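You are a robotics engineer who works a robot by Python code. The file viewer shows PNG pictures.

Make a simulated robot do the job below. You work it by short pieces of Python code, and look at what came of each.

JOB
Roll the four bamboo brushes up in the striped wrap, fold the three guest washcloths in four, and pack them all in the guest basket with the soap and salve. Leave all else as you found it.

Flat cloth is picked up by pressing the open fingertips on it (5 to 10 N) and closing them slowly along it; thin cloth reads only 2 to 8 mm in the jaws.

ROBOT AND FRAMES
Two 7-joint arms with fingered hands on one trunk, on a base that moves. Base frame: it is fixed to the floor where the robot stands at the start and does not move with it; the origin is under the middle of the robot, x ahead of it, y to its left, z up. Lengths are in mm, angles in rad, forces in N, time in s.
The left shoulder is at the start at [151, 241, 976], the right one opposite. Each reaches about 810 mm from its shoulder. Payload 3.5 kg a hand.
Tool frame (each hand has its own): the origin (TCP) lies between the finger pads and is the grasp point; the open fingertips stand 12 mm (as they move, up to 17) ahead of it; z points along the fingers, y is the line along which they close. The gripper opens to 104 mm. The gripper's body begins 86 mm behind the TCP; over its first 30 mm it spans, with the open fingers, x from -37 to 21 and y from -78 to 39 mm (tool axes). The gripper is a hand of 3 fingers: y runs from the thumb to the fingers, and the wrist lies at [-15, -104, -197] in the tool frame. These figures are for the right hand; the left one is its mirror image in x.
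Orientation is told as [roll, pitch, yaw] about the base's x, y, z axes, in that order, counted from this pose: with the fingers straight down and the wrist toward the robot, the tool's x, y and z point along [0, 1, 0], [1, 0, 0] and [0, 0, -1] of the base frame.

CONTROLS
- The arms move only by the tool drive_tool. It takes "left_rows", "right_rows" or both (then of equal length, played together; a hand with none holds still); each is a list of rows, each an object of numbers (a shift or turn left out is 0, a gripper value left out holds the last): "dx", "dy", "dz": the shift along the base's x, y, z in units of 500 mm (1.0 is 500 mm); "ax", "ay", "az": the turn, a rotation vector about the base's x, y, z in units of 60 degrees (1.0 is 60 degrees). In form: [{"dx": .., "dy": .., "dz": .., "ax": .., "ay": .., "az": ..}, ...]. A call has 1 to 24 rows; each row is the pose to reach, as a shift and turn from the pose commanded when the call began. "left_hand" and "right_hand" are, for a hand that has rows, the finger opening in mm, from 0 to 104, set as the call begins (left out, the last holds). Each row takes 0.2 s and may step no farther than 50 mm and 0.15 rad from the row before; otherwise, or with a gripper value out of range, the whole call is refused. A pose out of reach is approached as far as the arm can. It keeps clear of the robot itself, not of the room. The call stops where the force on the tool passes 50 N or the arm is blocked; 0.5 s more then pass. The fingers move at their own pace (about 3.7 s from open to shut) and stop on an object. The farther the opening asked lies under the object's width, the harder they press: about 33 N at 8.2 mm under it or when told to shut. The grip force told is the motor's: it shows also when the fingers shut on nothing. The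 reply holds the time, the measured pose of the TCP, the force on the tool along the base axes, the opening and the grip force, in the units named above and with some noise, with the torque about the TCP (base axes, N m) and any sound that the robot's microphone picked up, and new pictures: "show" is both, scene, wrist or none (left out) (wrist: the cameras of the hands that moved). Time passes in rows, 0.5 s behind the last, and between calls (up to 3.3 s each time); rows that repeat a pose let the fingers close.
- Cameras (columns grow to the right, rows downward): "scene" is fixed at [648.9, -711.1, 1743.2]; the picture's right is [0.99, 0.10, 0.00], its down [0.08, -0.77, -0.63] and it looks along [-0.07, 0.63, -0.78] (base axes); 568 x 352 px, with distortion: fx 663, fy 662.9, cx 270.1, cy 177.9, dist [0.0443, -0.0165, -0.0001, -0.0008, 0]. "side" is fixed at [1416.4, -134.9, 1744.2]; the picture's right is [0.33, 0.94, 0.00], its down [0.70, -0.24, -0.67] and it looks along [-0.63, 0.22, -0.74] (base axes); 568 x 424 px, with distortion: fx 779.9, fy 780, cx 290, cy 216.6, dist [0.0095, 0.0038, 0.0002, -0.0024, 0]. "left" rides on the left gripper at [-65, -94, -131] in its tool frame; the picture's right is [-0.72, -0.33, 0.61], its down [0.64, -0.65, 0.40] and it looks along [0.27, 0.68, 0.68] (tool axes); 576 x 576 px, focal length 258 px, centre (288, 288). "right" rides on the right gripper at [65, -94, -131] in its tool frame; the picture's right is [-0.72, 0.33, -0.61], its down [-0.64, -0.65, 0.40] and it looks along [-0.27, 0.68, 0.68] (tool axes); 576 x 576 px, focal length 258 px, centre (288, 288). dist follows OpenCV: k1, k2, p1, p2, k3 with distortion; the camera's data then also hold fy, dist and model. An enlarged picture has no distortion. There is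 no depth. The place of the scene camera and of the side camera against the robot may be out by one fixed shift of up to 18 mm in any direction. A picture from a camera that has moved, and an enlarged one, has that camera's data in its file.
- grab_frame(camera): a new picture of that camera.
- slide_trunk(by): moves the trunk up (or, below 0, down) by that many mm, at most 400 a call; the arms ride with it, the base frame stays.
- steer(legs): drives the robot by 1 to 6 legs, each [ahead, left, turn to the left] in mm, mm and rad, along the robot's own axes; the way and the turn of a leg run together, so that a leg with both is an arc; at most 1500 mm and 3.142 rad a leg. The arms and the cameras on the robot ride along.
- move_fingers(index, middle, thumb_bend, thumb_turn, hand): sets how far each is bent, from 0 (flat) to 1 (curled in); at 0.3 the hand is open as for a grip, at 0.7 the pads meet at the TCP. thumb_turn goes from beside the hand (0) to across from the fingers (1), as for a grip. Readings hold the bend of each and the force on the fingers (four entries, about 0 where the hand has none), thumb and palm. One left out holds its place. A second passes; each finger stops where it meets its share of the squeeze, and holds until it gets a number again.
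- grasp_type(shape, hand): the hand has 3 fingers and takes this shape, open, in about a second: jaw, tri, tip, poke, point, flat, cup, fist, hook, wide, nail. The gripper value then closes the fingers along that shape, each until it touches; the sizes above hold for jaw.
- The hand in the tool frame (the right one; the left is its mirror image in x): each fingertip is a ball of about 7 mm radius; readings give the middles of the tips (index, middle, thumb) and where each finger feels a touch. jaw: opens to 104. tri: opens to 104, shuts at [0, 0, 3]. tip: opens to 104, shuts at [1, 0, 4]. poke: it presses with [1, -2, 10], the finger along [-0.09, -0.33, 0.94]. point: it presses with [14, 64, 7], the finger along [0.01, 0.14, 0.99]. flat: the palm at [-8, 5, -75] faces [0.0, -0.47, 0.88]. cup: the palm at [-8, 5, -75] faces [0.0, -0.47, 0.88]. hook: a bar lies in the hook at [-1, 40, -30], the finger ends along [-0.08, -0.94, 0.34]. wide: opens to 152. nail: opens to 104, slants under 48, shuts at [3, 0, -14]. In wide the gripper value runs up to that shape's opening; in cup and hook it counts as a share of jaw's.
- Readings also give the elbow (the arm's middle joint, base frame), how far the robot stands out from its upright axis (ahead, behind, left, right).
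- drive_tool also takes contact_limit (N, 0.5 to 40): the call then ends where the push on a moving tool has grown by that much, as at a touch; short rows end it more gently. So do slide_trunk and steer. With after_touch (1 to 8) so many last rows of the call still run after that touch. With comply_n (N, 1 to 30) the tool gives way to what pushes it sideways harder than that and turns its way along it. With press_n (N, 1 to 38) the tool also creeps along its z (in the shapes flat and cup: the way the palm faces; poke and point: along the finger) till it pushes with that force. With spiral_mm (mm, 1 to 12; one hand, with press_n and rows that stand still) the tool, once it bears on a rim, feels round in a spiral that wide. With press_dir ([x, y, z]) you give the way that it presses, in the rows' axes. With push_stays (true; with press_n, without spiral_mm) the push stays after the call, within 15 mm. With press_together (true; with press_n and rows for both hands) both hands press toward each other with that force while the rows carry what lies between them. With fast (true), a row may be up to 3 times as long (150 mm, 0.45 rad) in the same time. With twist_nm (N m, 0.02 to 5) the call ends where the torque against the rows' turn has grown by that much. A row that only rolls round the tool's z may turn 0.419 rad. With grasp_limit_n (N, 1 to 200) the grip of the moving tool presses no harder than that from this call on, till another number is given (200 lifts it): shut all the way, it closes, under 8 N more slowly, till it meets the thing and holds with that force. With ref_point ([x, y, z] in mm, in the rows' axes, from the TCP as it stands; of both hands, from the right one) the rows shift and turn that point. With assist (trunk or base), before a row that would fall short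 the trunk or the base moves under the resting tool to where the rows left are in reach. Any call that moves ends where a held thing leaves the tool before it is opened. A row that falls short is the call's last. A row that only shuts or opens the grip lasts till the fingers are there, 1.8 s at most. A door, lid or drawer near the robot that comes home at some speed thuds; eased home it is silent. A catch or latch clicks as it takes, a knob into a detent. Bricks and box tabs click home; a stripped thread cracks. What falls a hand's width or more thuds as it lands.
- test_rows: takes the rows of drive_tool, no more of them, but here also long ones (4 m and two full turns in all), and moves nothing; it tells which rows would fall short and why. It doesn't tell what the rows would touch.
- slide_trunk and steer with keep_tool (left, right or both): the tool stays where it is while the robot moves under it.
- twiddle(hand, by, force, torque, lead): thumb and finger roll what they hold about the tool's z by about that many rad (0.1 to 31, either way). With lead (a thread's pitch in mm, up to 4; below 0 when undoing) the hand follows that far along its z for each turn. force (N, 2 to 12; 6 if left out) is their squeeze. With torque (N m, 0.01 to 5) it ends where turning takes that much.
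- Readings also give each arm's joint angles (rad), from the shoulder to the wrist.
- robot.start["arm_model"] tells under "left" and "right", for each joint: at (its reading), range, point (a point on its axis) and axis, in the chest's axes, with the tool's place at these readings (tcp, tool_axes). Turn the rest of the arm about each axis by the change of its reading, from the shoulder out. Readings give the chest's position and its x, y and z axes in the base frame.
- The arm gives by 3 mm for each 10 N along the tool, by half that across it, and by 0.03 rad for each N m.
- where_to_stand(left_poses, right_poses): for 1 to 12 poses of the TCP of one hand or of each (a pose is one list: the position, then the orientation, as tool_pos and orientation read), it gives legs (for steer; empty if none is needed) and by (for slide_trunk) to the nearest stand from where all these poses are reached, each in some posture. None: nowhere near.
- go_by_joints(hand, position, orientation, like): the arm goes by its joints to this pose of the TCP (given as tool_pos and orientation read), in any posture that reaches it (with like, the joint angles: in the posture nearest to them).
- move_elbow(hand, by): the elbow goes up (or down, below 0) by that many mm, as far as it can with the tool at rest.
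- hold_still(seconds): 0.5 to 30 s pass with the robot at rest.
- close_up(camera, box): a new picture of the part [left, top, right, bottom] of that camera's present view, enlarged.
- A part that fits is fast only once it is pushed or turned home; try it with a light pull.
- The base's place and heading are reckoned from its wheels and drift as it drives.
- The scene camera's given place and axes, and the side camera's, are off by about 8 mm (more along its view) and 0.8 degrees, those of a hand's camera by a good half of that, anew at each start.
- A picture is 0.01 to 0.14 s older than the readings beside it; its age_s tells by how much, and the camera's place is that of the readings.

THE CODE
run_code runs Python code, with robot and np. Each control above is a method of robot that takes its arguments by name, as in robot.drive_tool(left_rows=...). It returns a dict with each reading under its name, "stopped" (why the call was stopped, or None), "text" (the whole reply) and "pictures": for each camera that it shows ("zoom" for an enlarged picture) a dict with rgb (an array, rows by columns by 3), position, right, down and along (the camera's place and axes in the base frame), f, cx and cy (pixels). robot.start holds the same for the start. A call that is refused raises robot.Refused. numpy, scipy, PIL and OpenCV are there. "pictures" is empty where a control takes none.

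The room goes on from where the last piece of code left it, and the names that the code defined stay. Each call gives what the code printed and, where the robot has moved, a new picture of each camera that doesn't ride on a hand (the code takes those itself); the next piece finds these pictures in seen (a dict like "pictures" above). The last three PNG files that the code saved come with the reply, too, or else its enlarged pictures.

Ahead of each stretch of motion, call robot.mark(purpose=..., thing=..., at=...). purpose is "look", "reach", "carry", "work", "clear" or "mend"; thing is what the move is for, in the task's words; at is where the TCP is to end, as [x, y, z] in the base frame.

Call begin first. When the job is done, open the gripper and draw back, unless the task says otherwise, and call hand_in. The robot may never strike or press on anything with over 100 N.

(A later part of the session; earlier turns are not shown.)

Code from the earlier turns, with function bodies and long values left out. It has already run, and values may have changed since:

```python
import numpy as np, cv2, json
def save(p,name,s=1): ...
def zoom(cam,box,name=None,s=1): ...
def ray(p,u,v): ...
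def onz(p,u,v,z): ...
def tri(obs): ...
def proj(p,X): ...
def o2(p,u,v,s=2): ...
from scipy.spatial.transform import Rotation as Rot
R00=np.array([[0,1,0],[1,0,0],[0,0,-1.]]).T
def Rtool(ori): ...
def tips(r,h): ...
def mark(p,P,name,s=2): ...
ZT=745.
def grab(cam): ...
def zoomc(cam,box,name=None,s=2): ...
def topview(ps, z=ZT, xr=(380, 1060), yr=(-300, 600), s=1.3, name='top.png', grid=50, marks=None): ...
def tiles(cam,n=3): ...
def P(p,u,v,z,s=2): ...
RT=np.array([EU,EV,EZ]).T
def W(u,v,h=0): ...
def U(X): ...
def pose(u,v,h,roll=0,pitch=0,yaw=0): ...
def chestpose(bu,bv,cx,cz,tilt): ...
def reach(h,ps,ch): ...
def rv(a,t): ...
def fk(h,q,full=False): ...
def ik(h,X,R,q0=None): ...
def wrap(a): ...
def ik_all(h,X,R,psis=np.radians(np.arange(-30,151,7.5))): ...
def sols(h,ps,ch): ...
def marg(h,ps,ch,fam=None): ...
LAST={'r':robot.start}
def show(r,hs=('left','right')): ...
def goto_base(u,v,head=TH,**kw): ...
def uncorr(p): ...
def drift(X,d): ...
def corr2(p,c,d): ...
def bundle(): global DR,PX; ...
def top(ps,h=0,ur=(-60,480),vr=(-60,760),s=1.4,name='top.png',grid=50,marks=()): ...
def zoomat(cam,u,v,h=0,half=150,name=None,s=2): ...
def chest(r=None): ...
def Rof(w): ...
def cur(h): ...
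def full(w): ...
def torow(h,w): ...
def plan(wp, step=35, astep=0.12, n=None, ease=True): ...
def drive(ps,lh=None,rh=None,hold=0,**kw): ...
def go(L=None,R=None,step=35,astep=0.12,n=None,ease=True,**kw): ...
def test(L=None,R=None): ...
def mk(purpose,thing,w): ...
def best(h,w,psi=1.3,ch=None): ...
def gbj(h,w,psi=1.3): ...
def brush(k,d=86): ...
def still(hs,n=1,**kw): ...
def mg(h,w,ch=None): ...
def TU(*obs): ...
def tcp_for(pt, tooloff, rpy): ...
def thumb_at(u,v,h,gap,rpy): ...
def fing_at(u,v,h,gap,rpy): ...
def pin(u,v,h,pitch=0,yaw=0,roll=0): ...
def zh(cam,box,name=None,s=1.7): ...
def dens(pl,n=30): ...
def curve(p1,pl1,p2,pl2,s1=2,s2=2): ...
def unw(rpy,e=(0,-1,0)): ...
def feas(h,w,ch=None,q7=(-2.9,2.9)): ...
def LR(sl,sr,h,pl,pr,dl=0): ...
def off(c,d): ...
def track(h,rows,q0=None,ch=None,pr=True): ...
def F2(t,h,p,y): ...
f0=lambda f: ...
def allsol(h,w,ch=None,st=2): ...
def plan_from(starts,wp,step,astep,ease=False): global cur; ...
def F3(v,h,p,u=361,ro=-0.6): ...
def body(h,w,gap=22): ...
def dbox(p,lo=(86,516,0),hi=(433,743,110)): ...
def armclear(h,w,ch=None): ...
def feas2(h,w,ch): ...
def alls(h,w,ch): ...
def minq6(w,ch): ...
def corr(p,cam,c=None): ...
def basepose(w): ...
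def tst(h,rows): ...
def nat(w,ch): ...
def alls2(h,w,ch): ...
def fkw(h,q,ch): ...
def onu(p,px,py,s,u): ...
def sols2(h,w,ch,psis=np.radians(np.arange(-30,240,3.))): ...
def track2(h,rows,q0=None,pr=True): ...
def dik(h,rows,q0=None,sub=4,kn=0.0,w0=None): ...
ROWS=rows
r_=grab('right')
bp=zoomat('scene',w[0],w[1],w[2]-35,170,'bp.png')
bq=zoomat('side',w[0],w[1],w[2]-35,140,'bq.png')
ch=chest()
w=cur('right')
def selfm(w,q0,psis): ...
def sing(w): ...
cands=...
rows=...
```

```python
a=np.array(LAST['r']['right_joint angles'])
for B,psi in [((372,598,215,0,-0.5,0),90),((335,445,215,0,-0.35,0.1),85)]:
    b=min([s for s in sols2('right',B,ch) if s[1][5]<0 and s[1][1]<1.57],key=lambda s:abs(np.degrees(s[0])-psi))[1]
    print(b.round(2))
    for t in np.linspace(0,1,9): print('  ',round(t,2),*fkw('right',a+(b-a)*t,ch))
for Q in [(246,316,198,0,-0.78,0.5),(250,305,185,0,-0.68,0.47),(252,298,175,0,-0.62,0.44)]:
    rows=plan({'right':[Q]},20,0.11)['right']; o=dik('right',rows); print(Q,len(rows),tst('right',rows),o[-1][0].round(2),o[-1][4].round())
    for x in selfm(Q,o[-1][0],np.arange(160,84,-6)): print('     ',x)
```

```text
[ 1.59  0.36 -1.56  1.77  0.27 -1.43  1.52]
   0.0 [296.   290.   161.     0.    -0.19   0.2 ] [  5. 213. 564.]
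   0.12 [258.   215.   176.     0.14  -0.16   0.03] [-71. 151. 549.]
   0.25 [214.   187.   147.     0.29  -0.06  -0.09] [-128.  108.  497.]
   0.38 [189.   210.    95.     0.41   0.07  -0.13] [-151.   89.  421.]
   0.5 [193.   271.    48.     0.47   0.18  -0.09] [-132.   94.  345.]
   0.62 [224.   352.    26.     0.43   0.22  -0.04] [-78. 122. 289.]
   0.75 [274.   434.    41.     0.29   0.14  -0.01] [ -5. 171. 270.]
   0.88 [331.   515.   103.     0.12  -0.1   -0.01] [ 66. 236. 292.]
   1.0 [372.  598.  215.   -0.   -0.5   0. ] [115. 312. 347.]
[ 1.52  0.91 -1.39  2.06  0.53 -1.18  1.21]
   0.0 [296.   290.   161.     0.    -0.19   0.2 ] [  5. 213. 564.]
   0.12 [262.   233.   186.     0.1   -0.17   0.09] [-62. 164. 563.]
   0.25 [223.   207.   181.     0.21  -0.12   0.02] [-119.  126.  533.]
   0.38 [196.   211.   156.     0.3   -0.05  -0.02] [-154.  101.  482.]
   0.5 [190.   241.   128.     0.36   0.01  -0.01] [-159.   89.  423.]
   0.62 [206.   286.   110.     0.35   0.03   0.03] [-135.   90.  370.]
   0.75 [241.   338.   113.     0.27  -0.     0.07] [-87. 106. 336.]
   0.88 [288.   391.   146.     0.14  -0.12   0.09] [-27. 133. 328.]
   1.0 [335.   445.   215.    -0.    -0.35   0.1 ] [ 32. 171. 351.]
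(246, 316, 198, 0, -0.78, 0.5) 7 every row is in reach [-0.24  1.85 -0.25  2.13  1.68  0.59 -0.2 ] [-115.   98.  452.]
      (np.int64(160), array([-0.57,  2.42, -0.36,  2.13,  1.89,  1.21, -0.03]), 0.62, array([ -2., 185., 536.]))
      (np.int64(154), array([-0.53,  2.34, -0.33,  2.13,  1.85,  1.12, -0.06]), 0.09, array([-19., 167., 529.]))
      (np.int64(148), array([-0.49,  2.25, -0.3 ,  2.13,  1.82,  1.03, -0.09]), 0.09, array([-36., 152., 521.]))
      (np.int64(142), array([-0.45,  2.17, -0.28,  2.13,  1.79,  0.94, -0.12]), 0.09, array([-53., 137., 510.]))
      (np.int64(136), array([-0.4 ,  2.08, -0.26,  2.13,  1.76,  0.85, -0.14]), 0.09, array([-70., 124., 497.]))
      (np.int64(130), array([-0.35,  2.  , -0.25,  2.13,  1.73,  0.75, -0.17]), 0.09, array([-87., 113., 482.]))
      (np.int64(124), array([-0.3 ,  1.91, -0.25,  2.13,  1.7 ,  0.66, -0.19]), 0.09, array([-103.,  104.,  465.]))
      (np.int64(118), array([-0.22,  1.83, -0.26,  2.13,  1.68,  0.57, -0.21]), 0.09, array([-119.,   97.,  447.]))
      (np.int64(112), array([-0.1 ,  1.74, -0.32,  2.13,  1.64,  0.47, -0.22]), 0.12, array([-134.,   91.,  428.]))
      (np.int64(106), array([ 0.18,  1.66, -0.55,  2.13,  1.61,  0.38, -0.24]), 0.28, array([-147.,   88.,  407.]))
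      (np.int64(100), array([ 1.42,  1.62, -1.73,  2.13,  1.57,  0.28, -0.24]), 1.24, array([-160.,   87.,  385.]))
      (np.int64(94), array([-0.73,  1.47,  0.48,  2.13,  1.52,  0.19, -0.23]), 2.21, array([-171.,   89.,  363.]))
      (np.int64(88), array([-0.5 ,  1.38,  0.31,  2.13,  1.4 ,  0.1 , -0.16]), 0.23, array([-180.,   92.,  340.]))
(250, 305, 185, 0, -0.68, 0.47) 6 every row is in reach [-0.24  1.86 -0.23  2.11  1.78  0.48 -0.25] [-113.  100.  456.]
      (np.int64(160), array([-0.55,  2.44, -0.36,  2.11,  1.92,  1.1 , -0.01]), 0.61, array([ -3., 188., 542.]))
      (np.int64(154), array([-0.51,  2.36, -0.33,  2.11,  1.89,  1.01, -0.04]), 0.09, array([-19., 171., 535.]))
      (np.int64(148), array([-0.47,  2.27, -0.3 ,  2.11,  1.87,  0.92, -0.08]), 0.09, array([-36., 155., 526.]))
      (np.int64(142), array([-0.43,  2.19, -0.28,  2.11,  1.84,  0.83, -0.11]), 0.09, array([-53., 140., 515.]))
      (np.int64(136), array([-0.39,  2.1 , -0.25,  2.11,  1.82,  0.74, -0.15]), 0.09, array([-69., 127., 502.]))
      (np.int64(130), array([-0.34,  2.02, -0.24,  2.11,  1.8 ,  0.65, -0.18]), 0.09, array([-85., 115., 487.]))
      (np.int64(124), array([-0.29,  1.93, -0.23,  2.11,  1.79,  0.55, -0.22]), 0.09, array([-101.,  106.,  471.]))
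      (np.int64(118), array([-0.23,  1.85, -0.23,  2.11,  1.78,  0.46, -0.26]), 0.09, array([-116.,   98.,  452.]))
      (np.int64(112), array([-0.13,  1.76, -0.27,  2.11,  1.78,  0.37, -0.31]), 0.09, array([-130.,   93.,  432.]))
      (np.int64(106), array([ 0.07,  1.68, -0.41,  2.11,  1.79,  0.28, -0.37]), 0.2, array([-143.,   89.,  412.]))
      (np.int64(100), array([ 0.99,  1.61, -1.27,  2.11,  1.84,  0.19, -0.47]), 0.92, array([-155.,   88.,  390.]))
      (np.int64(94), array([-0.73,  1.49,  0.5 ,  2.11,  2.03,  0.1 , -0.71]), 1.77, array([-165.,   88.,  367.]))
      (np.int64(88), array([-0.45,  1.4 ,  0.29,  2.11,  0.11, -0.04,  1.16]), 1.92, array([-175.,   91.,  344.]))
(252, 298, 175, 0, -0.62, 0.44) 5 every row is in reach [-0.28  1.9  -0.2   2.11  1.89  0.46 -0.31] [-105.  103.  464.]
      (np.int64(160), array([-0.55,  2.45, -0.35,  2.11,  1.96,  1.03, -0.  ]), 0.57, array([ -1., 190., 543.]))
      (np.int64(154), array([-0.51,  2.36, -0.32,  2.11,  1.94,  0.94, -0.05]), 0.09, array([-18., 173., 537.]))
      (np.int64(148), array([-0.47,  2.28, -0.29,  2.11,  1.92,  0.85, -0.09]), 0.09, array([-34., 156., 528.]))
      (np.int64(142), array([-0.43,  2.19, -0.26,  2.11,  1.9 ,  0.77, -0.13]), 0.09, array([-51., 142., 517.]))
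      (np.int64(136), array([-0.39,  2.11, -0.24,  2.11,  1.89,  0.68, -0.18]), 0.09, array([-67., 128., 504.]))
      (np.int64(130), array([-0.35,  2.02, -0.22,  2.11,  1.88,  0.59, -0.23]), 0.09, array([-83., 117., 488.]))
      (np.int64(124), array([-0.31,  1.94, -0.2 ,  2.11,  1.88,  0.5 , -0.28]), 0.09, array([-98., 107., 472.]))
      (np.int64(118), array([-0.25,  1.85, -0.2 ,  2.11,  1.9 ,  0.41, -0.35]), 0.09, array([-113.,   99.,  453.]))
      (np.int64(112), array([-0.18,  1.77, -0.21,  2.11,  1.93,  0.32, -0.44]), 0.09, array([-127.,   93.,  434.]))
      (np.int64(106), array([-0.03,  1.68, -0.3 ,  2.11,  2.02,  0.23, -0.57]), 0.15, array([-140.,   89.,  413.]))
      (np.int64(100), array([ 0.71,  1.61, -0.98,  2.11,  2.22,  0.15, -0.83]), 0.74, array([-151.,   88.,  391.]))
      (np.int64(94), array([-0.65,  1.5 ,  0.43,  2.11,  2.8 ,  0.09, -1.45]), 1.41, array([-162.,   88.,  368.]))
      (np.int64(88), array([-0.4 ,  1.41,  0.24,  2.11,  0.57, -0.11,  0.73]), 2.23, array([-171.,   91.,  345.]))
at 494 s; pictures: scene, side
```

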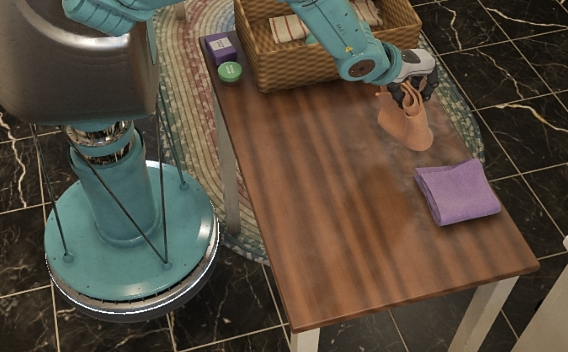

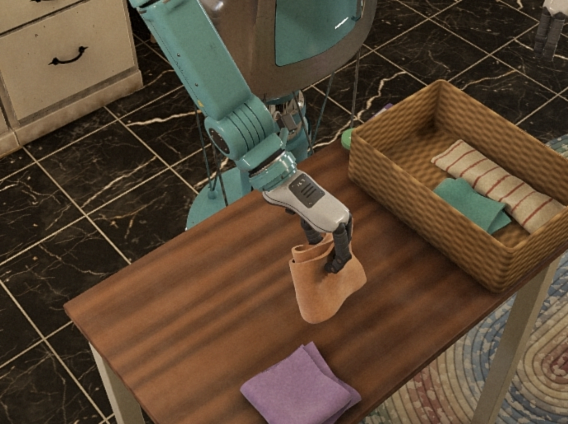

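```python
Q=(246,310,192,0,-0.74,0.5)
mk('carry','orange guest washcloth',(265,599,70))
r=go(R=[Q],step=20,astep=0.1)
eh=U(r['right_elbow'])[2]
r=robot.move_elbow(hand='right',by=float(384-eh)); show(r,['right'])
wp=[(272,325,186,0,-0.5,0.5),(305,365,192,0,-0.32,0.4),(338,455,208,0,-0.35,0.15),(372,598,205,0,-0.5,0)]
rows=plan({'right':wp},[20,25,38,40],0.09)['right']
for w,x in zip(rows,dik('right',rows)): print(np.round(w[:3]),np.round(w[4:],2),x[0].round(2),round(x[1],2),x[4].round())
print(len(rows),tst('right',rows[:24]))
```

```text
t 495.3 stopped: None 
  right uvh [246.7 309.3 192.3] rpy [ 0.   -0.74  0.49] F [ 0.2 -1.4 -0.8] gap 0.0 grip 15.0 q [-0.2   1.84 -0.27  2.11  1.67  0.52 -0.18] elb [-119.   98.  450.]
   ["right joints allow a turn about the tool's z of: [0.873, -4.712]"]
t 497.9 stopped: None 
  right uvh [246.5 309.7 191.6] rpy [ 0.   -0.74  0.5 ] F [ 0.1 -0.4  0. ] gap 0.0 grip 14.4 q [ 1.26  1.62 -1.56  2.11  1.56  0.24 -0.22] elb [-159.   88.  388.]
[252. 311. 189.] [-0.67  0.5 ] [ 1.28  1.6  -1.53  2.11  1.76  0.13 -0.39] 0.2 [-153.   88.  386.]
[259. 315. 187.] [-0.6  0.5] [ 1.24  1.57 -1.43  2.1   2.86  0.07 -1.62] 1.23 [-144.   89.  383.]
[268. 322. 186.] [-0.53  0.5 ] [ 1.79  1.52 -1.91  2.19  2.86  0.25 -2.41] 0.78 [-131.   90.  385.]
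[280. 332. 187.] [-0.44  0.49] [ 2.59  1.34 -2.57  2.17  2.86  0.31 -1.87] 0.8 [-101.   98.  425.]
[295. 349. 189.] [-0.35  0.44] [ 2.63  1.19 -2.57  2.22  2.86  0.44 -1.67] 0.2 [-80. 109. 458.]
[309. 372. 193.] [-0.32  0.38] [ 2.68  1.01 -2.57  2.25  2.86  0.49 -1.31] 0.36 [-51. 141. 516.]
[321. 402. 200.] [-0.33  0.29] [ 2.62  0.78 -2.57  2.22  2.86  0.61 -1.03] 0.28 [ -9. 188. 549.]
[332. 437. 207.] [-0.34  0.19] [ 2.59  0.57 -2.57  2.23  2.86  0.76 -0.82] 0.22 [ 21. 241. 572.]
[343. 471. 208.] [-0.36  0.12] [ 2.57  0.38 -2.57  2.21  2.86  0.85 -0.66] 0.19 [ 41. 292. 584.]
[352. 505. 208.] [-0.39  0.08] [ 2.54  0.22 -2.57  2.18  2.86  0.93 -0.54] 0.16 [ 54. 339. 587.]
[360. 538. 207.] [-0.42  0.04] [ 2.5   0.11 -2.57  2.14  2.86  1.   -0.5 ] 0.12 [ 65. 375. 581.]
[367. 570. 206.] [-0.46  0.01] [ 2.41  0.05 -2.57  2.07  2.86  1.07 -0.55] 0.08 [ 78. 394. 562.]
[372. 598. 205.] [-0.5 -0. ] [ 2.24  0.12 -2.42  2.01  2.86  1.21 -0.78] 0.23 [100. 385. 525.]
13 right hand would fall short: row 7, 8, 9, 10, 11, 12, 13 (row 7: joint 2, 5 at its end (1 is at the shoulder); short by 13.0 mm and 0.035 rad; another posture of the arm reaches the last pose; with as
at 498 s; pictures: scene, side
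```

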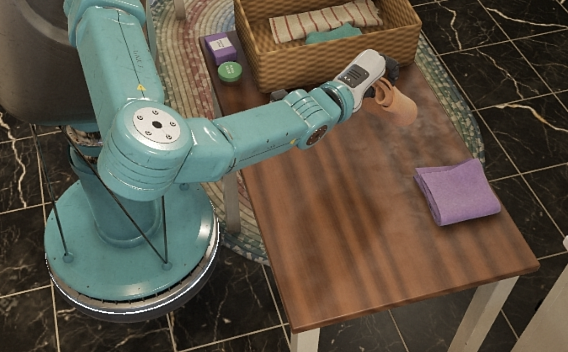

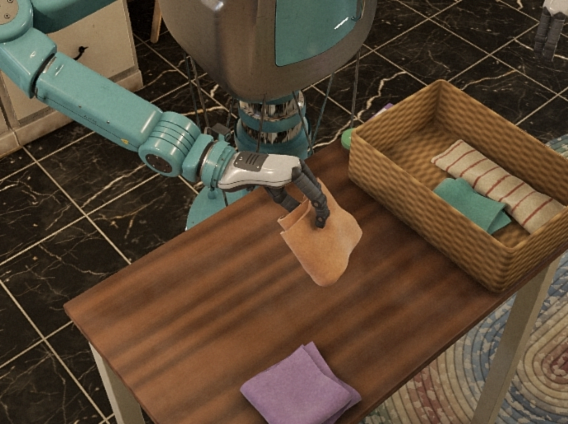

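```python
ch=chest(); a=np.array(LAST['r']['right_joint angles']); w0=cur('right'); f0_=fkw('right',a,ch)[0]; print(w0,f0_)
def fkw2(q):
    pc,Rc=ch; X,Rt=fk('right',np.array(q)); Rr=RT.T@(Rc@Rt)@R00.T
    return np.r_[U(Rc@X+pc),Rot.from_matrix(Rr).as_euler('xyz')]
best_=None
for E in [(285,385,195,0,-0.3,y) for y in (0.5,0.6,0.7,0.8)]+[(270,350,190,0,-0.25,y) for y in (0.45,0.55,0.65)]:
    ss=[s for s in sols2('right',E,ch) if s[1][5]<0 and s[1][1]<1.57]
    b=min(ss,key=lambda s:np.sum((s[1]-a)**2))[1]
    N=7; off_=w0-fkw2(a)
    r1=[fkw2(a+(b-a)*t)+off_*(1-t) for t in np.arange(1,N+1)/N]
    r2=plan_from({'right':r1[-1]},{'right':[(335,480,210,0,-0.38,E[5]*0.45),(372,598,205,0,-0.5,0)]},[36,36],0.1)['right']
    rows=list(r1)+list(r2); o=dik('right',rows)
    print(E,b.round(2),len(rows),o[-1][0].round(2),round(max(x[1] for x in o),2),tst('right',rows[:24])[:60],'minh',round(min(w[2] for w in rows)))
```

```text
[246.55 309.66 191.6    0.    -0.74   0.5 ] [246.   309.   191.     0.    -0.73   0.49]
(285, 385, 195, 0, -0.3, 0.5) [ 1.53  1.27 -1.46  2.08  1.02 -0.64  0.55] 14 [ 1.4   0.34 -1.36  1.77  0.14 -1.45  1.36] 0.25 every row is in reach minh 180
(285, 385, 195, 0, -0.3, 0.6) [ 1.54  1.27 -1.46  2.03  1.23 -0.59  0.3 ] 14 [ 1.42  0.35 -1.38  1.77  0.15 -1.45  1.38] 0.32 every row is in reach minh 184
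(285, 385, 195, 0, -0.3, 0.7) [ 1.56  1.26 -1.48  1.97  1.46 -0.56  0.02] 15 [ 1.48  0.36 -1.46  1.77  0.19 -1.44  1.44] 0.34 every row is in reach minh 185
(285, 385, 195, 0, -0.3, 0.8) [ 1.57  1.25 -1.49  1.9   1.7  -0.57 -0.26] 16 [ 1.56  0.36 -1.55  1.77  0.24 -1.42  1.52] 0.37 every row is in reach minh 182
(270, 350, 190, 0, -0.25, 0.45) [ 1.52  1.35 -1.44  2.1   1.09 -0.67  0.5 ] 15 [ 1.43  0.35 -1.39  1.77  0.16 -1.45  1.38] 0.22 every row is in reach minh 179
(270, 350, 190, 0, -0.25, 0.55) [ 1.53  1.36 -1.45  2.05  1.28 -0.62  0.25] 15 [ 1.43  0.35 -1.39  1.77  0.15 -1.45  1.38] 0.28 every row is in reach minh 182
(270, 350, 190, 0, -0.25, 0.65) [ 1.55  1.35 -1.47  1.99  1.49 -0.6  -0.01] 15 [ 1.44  0.35 -1.41  1.77  0.16 -1.44  1.4 ] 0.34 every row is in reach minh 182
at 498 s; pictures: scene, side
```

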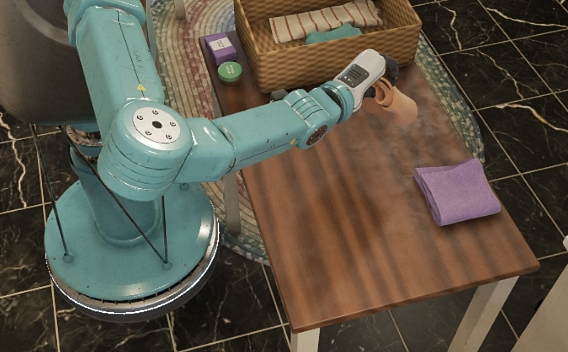

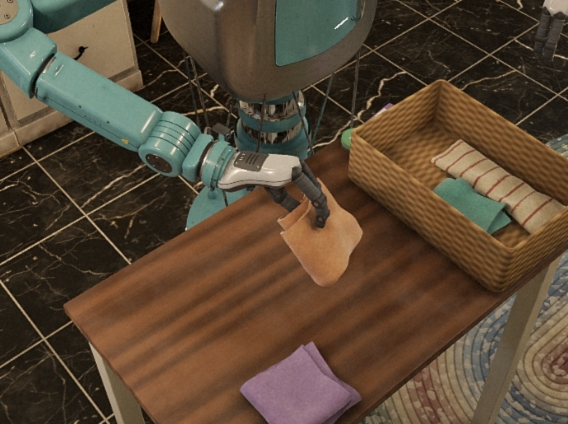

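```python
print('loop bottom',TU((bq,480,700,2),(bp,680,570,2)))
E=(285,385,200,0,-0.3,0.6)
ss=[s for s in sols2('right',E,ch) if s[1][5]<0 and s[1][1]<1.57]
b=min(ss,key=lambda s:np.sum((s[1]-a)**2))[1]; N=7; off_=w0-fkw2(a)
r1=[fkw2(a+(b-a)*t)+off_*(1-t) for t in np.arange(1,N+1)/N]
r2=plan_from({'right':r1[-1]},{'right':[(318,460,228,0,-0.36,0.32),(342,560,228,0,-0.45,0.06),(348,600,212,0,-0.5,0)]},[34,36,24],0.1)['right']
rows=list(r1)+list(r2); o=dik('right',rows); t_=tst('right',rows); print(len(rows),t_,o[-1][0].round(2))
if t_.startswith('every'):
    r=drive({'right':rows})
    r_=grab('right'); save(r_,'r_.png',1.6)
    l_=grab('left'); c=proj(l_,W(340,600,130))[0]; zl=zh('left',[c[0]-85,c[1]-85,c[0]+85,c[1]+85],'zl.png')
    bq=zoomat('side',330,600,120,170,'bq.png')
```

```text
loop bottom (array([318.4, 241.5,  74.6]), [0.4, 0.4])
15 every row is in reach [ 1.45  0.36 -1.42  1.87  0.17 -1.53  1.42]
t 501.9 stopped: None 
  right uvh [348.  600.4 213.2] rpy [-0.  -0.5 -0. ] F [ 0.2 -0.4  0.2] gap 0.0 grip 14.7 q [ 1.59  0.37 -1.58  1.86  0.25 -1.51  1.56] elb [115. 311. 346.]
   ["right joints allow a turn about the tool's z of: [1.745, -1.222]"]
at 503 s; pictures: scene, side, r_.png, zl.png, bq.png
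```

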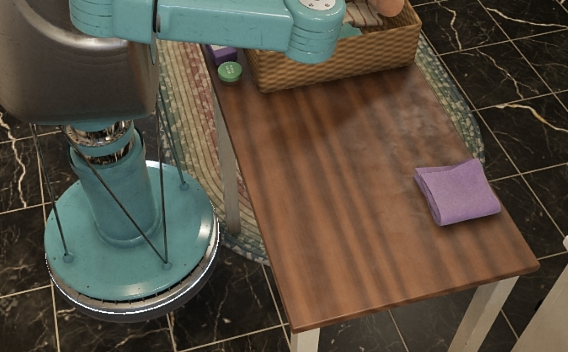

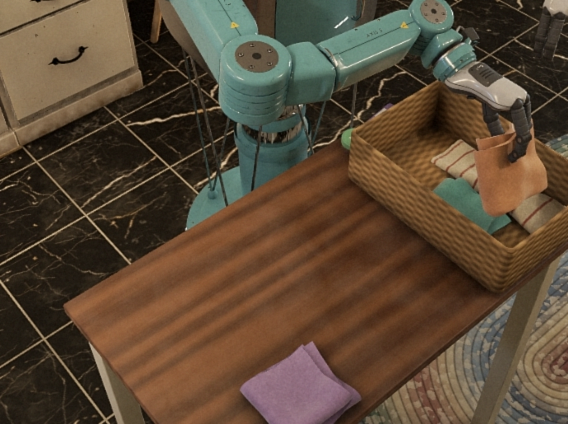

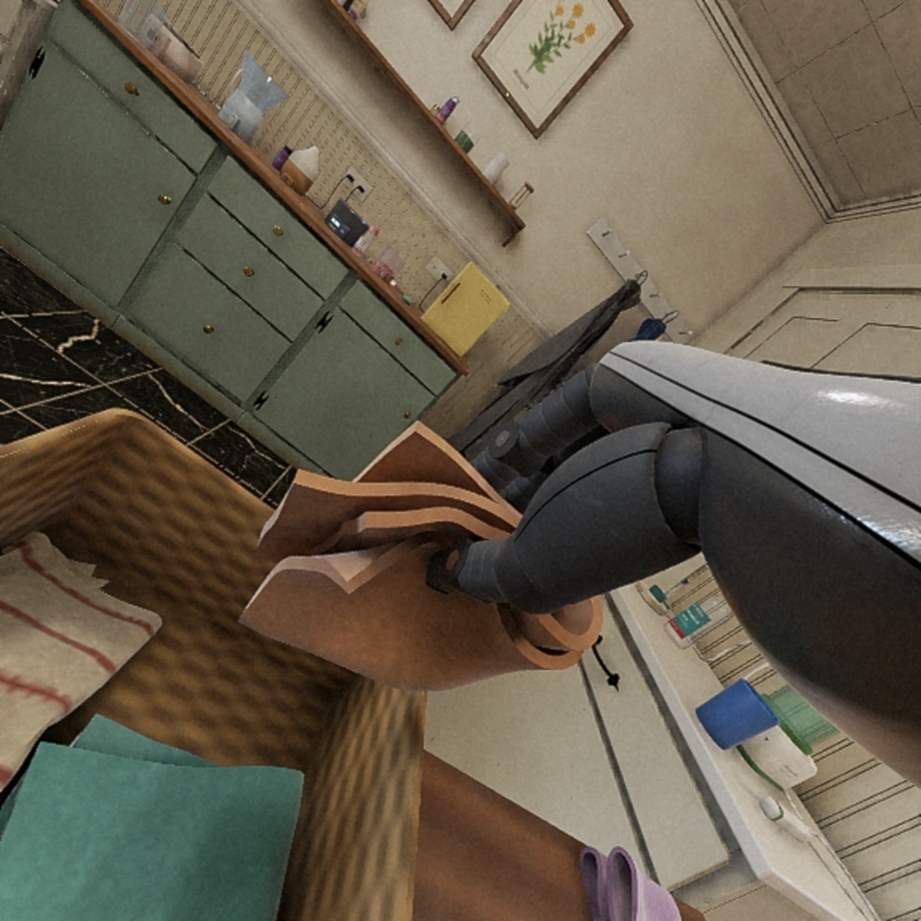

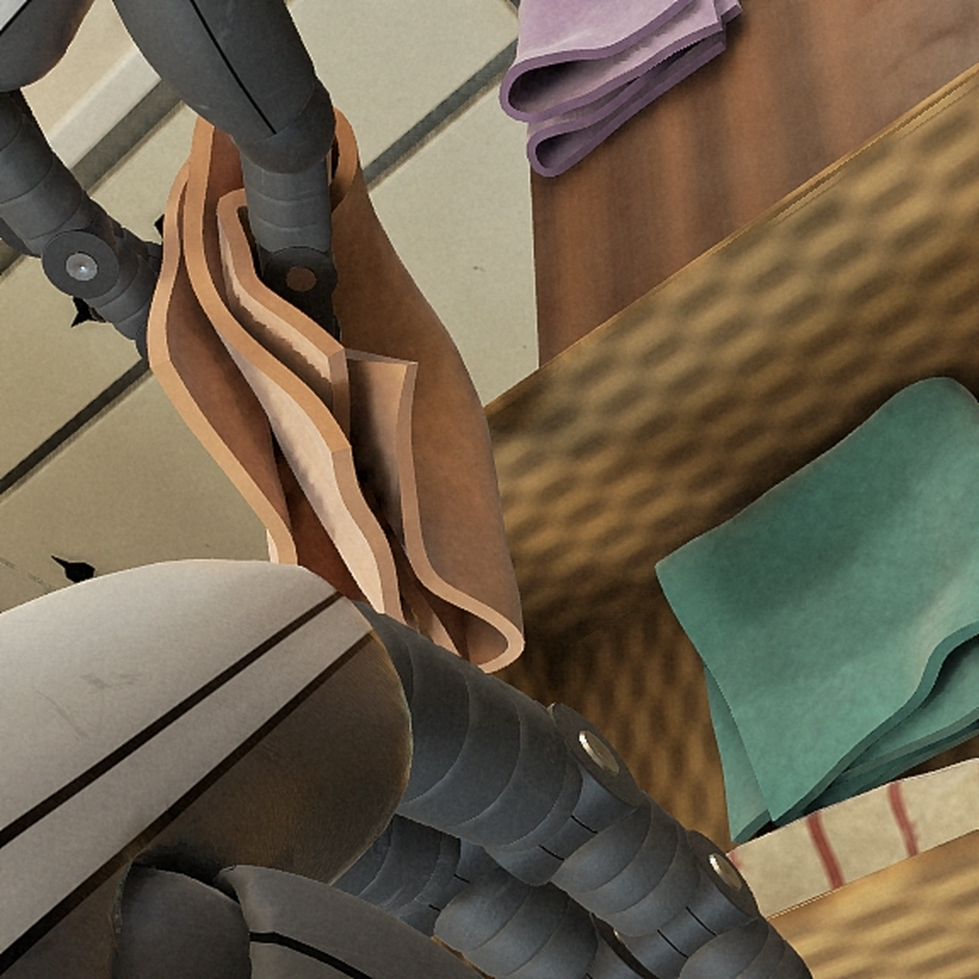

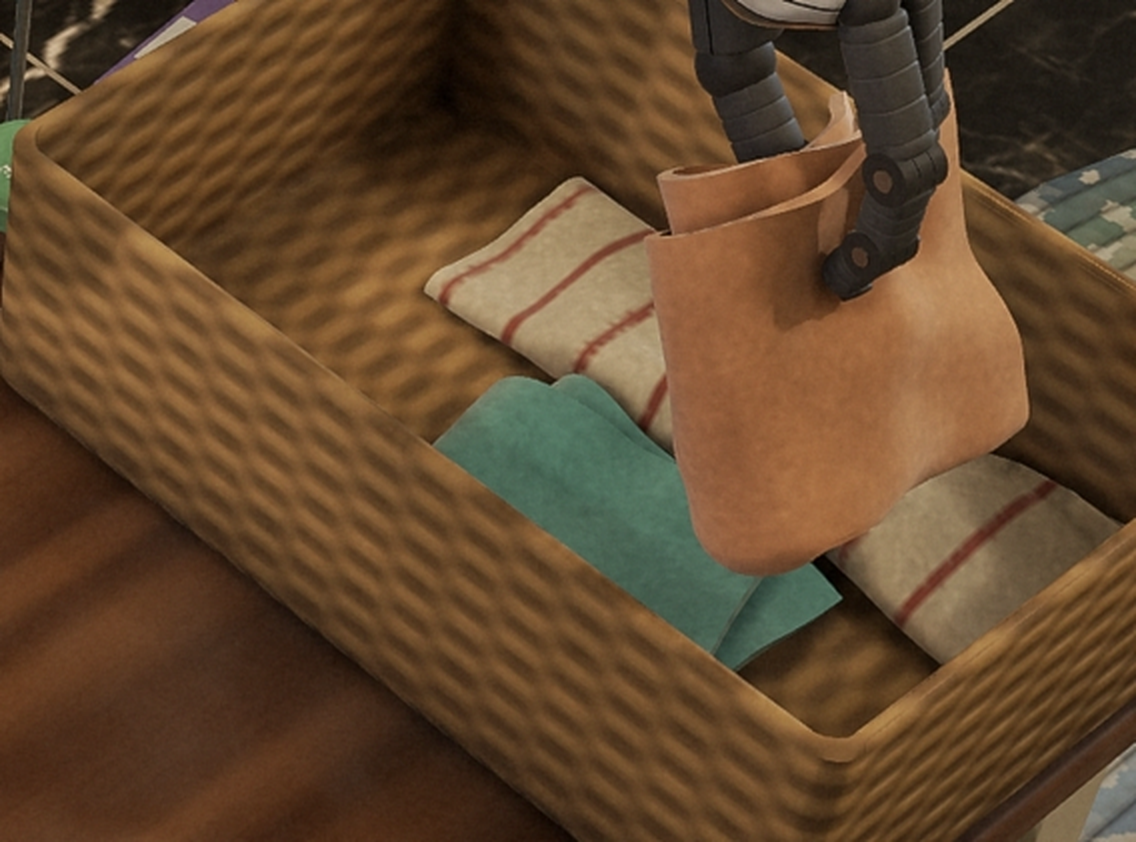

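```python
print('bottom spine end',TU((r_,242,621,1.6),(zl,520,655,1.7)))
print('top spine end',TU((r_,258,552,1.6),(bq,1027,415,2)))
print('loop bottom',TU((r_,430,688,1.6),(bq,740,565,2)))
print('outer loop top',TU((r_,560,665,1.6),(bq,645,240,2)))
print('L4 corner',TU((r_,349,592,1.6),(zl,416,364,1.7)),'L2 corner',TU((r_,298,472,1.6),(zl,342,452,1.7)),'L1 corner',TU((r_,418,422,1.6),(zl,155,362,1.7)))
for px,h in [((302,770),24),((38,743),24),((97,716),12)]: print('teal',U(P(r_,*px,ZT+h,1.6)).round(0))
```

```text
bottom spine end (array([348.9, 641. , 111.2]), [0.2, 0.2])
top spine end (array([382.7, 658.6, 122.3]), [5.9, 5.9])
loop bottom (array([366.1, 544.4, 125.9]), [5.4, 5.4])
outer loop top (array([312.5, 552.5, 212. ]), [1.2, 1.2])
L4 corner (array([303.3, 632.1, 194.3]), [0.0, 0.0]) L2 corner (array([310.5, 666.1, 209.8]), [1.6, 1.6]) L1 corner (array([333.6, 648.1, 238.8]), [0.3, 0.3])
teal [361. 551.  24.]
teal [323. 672.  24.]
teal [347. 660.  12.]
at 503 s; pictures: none, as the robot has not moved
```

```python
wp=[(338,602,132,0,-0.55,0),(318,602,120,0,-0.56,0),(292,602,108,0,-0.55,0),(270,602,92,0,-0.52,0),(256,602,72,0,-0.48,0),(252,602,62,0,-0.46,0)]
ps=plan({'right':wp},[28,16,15,15,13,10],0.08); o=dik('right',ps['right'])
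print(len(ps['right']),tst('right',ps['right']),o[-1][0].round(2),o[-1][4].round()); print(body('right',wp[-1],10))
mk('carry','orange guest washcloth',wp[-1])
r=drive(ps)
r_=grab('right'); save(r_,'r_.png',1.6)
l_=grab('left'); c=proj(l_,W(280,600,50))[0]; zl=zh('left',[c[0]-75,c[1]-75,c[0]+75,c[1]+75],'zl.png')
bq=zoomat('side',290,600,50,150,'bq.png')
```

```text
13 every row is in reach [ 1.29  0.35 -1.81  1.95 -0.08 -1.62  1.79] [ 85. 315. 257.]
{'ftip': [[271.0, 615.0, 69.0], [271.0, 584.0, 69.0]], 'pip': [[262.0, 620.0, 112.0], [262.0, 578.0, 112.0]], 'mcp': [[251.0, 623.0, 157.0], [237.0, 623.0, 184.0], [251.0, 565.0, 157.0], [237.0, 565.0, 184.0]], 'cam': [[110.0, 667.0, 138.0]], 'wrist': [[71.0, 587.0, 192.0]]}
t 505.7 stopped: None 
  right uvh [252.1 601.4  61.3] rpy [-0.   -0.46  0.  ] F [ 0.2 -0.6  2. ] gap 0.0 grip 15.1 q [ 1.3   0.35 -1.81  1.95 -0.08 -1.61  1.79] elb [ 86. 314. 257.]
   ["right joints allow a turn about the tool's z of: [0.698, -1.92]"]
at 506 s; pictures: scene, side, r_.png, zl.png, bq.png
```

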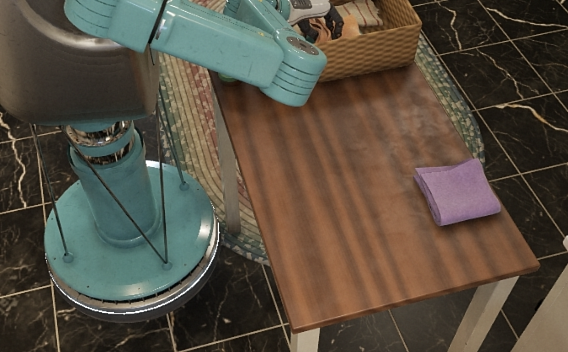

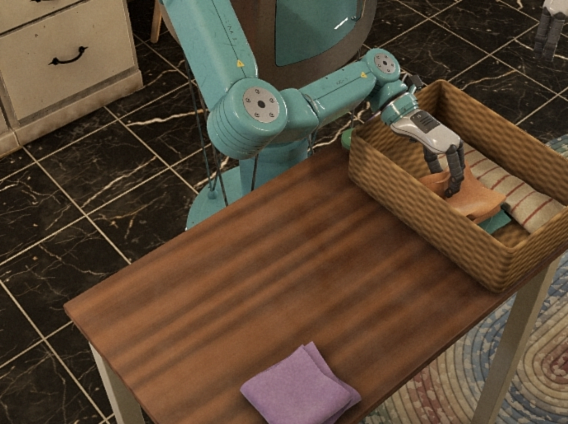

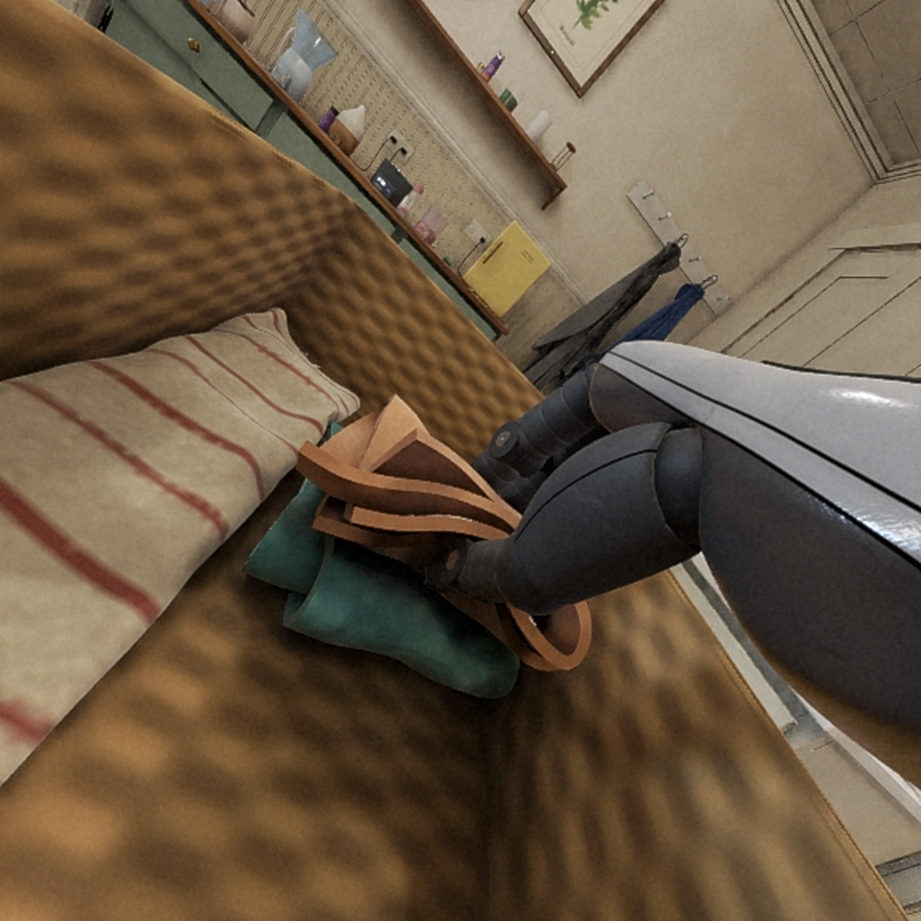

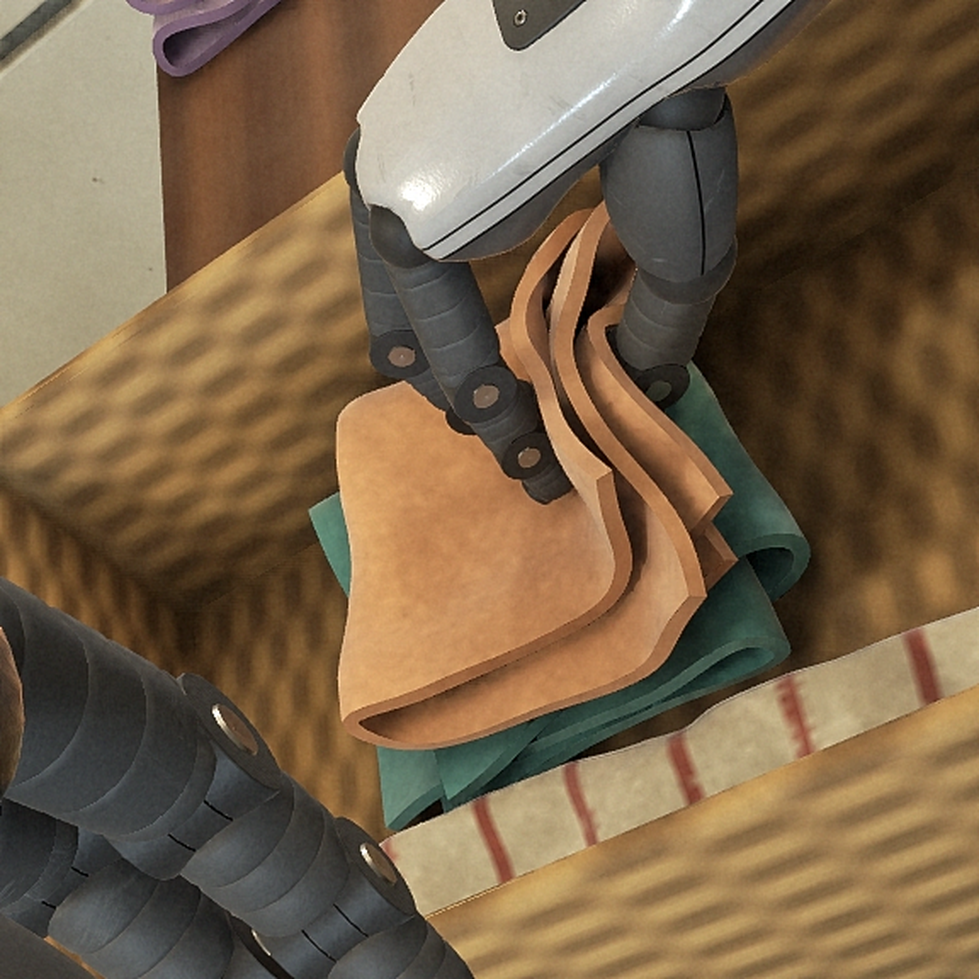

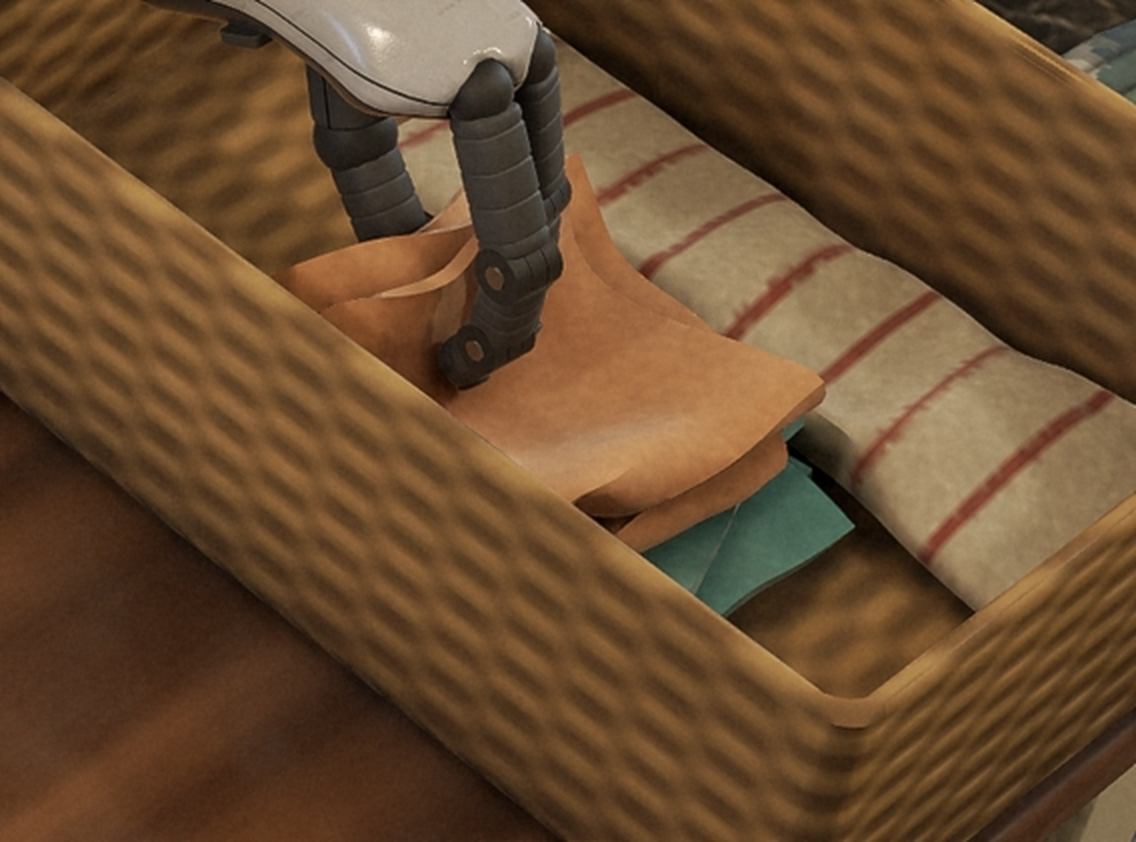

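```python
t0_=U(tips(r,'right')[2]); print(t0_)
o4=(0,-0.46,0); rows=[]
for i in range(1,13):
    g=min(66,5.6*i)
    rows.append(full(thumb_at(246-g*0.88,601.5,55+0.15*i,g,(0,-0.46+0.006*i,0))))
print(tst('right',rows),np.round(rows[0],1),np.round(rows[-1],1),body('right',rows[-1],66)['cam'])
mk('clear','orange guest washcloth',rows[-1])
r=drive({'right':rows},rh=66)
print([U(t).round(0) for t in tips(r,'right')])
r_=grab('right'); save(r_,'r_.png',1.6)
l_=grab('left'); c=proj(l_,W(270,600,50))[0]; zl=zh('left',[c[0]-75,c[1]-75,c[0]+75,c[1]+75],'zl.png')
bq=zoomat('side',280,600,50,150,'bq.png')
```

```text
[240.28 600.41  50.83]
every row is in reach [249.6 601.5  62.3   0.   -0.5   0. ] [224.9 601.5  74.8   0.   -0.4   0. ] [[88.0, 666.0, 161.0]]
t 508.6 stopped: None 
  right uvh [224.2 601.6  74.7] rpy [ 0.   -0.39 -0.  ] F [ 0.2 -0.7  1.2] gap 65.0 grip 0.1 q [ 1.31  0.36 -1.78  2.06  0.01 -1.7   1.78] elb [ 87. 312. 261.]
   ["right joints allow a turn about the tool's z of: [0.524, -1.745]"]
[array([263., 607.,  87.]), array([263., 590.,  86.]), array([187., 602.,  56.])]
at 509 s; pictures: scene, side, r_.png, zl.png, bq.png
```

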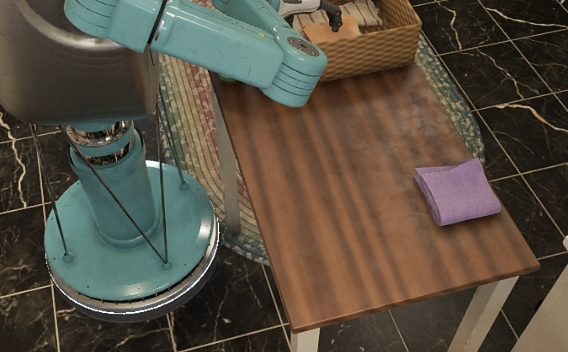

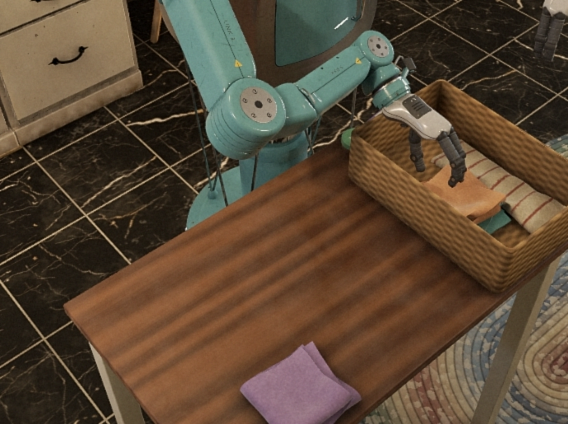

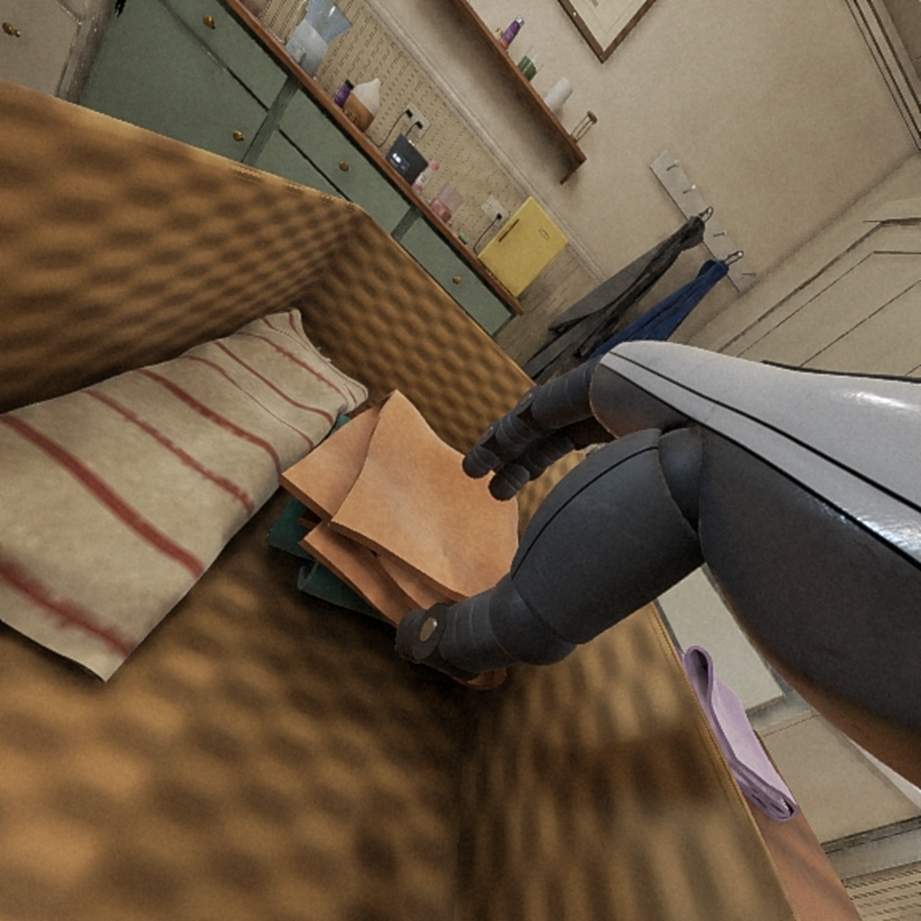

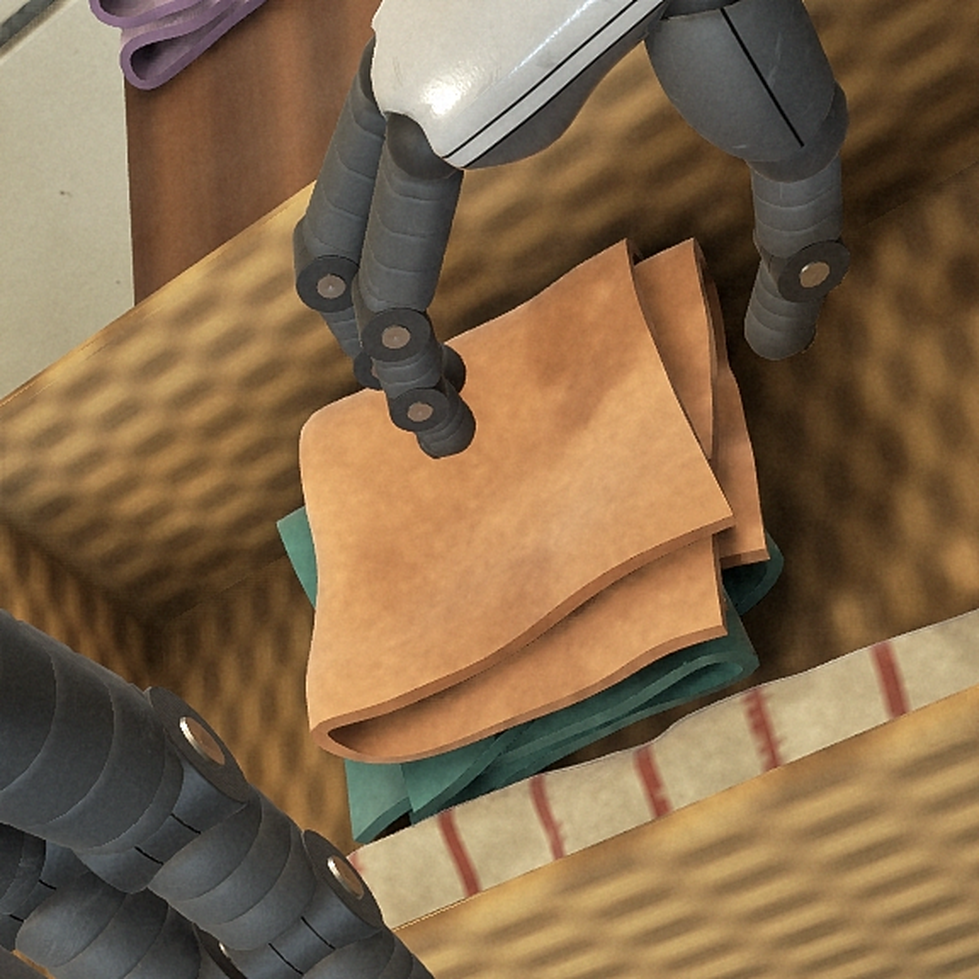

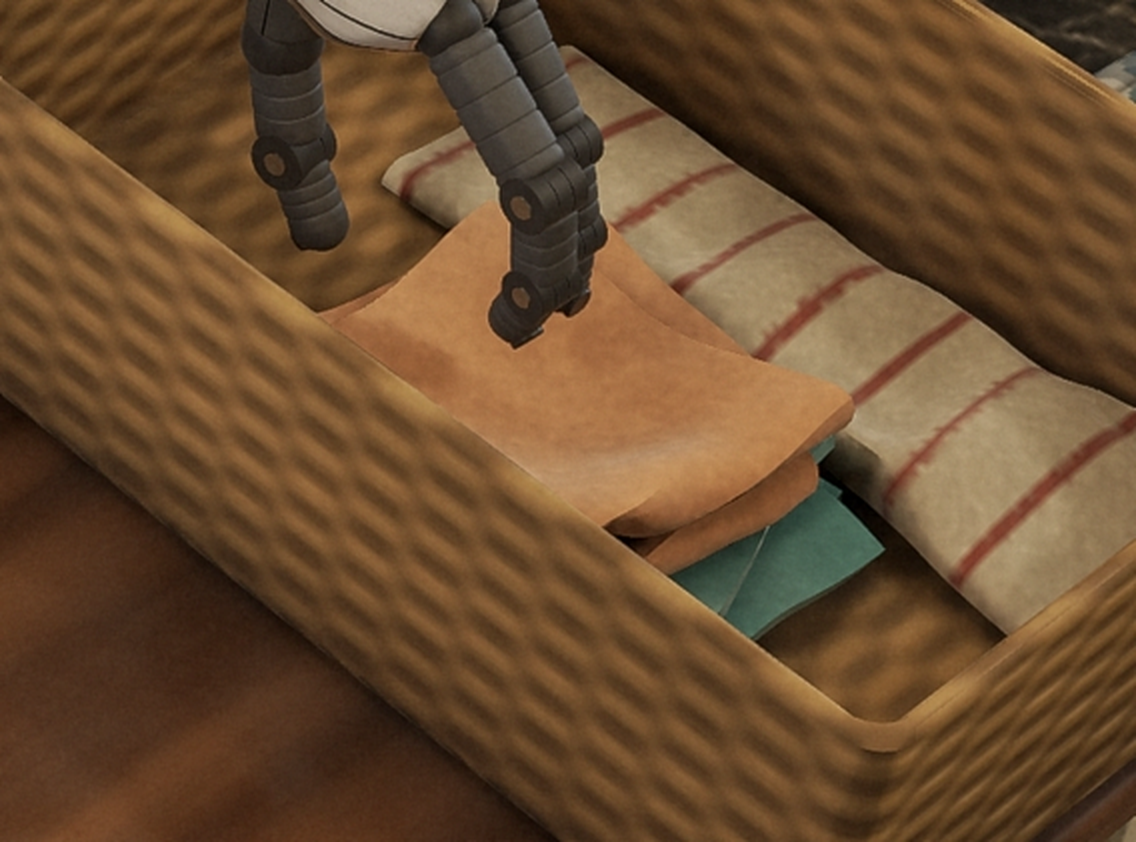

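```python
bp=zoomat('scene',365,180,15,150,'bp.png'); bq=zoomat('side',350,180,15,130,'bq.png')
c=proj(r_,W(350,190,15))[0]; zr=zh('right',[max(0,c[0]-60),min(456,c[1]-60),max(0,c[0]-60)+120,min(456,c[1]-60)+120],'zr.png')
```

```text
at 509 s; pictures: bp.png, bq.png, zr.png
```

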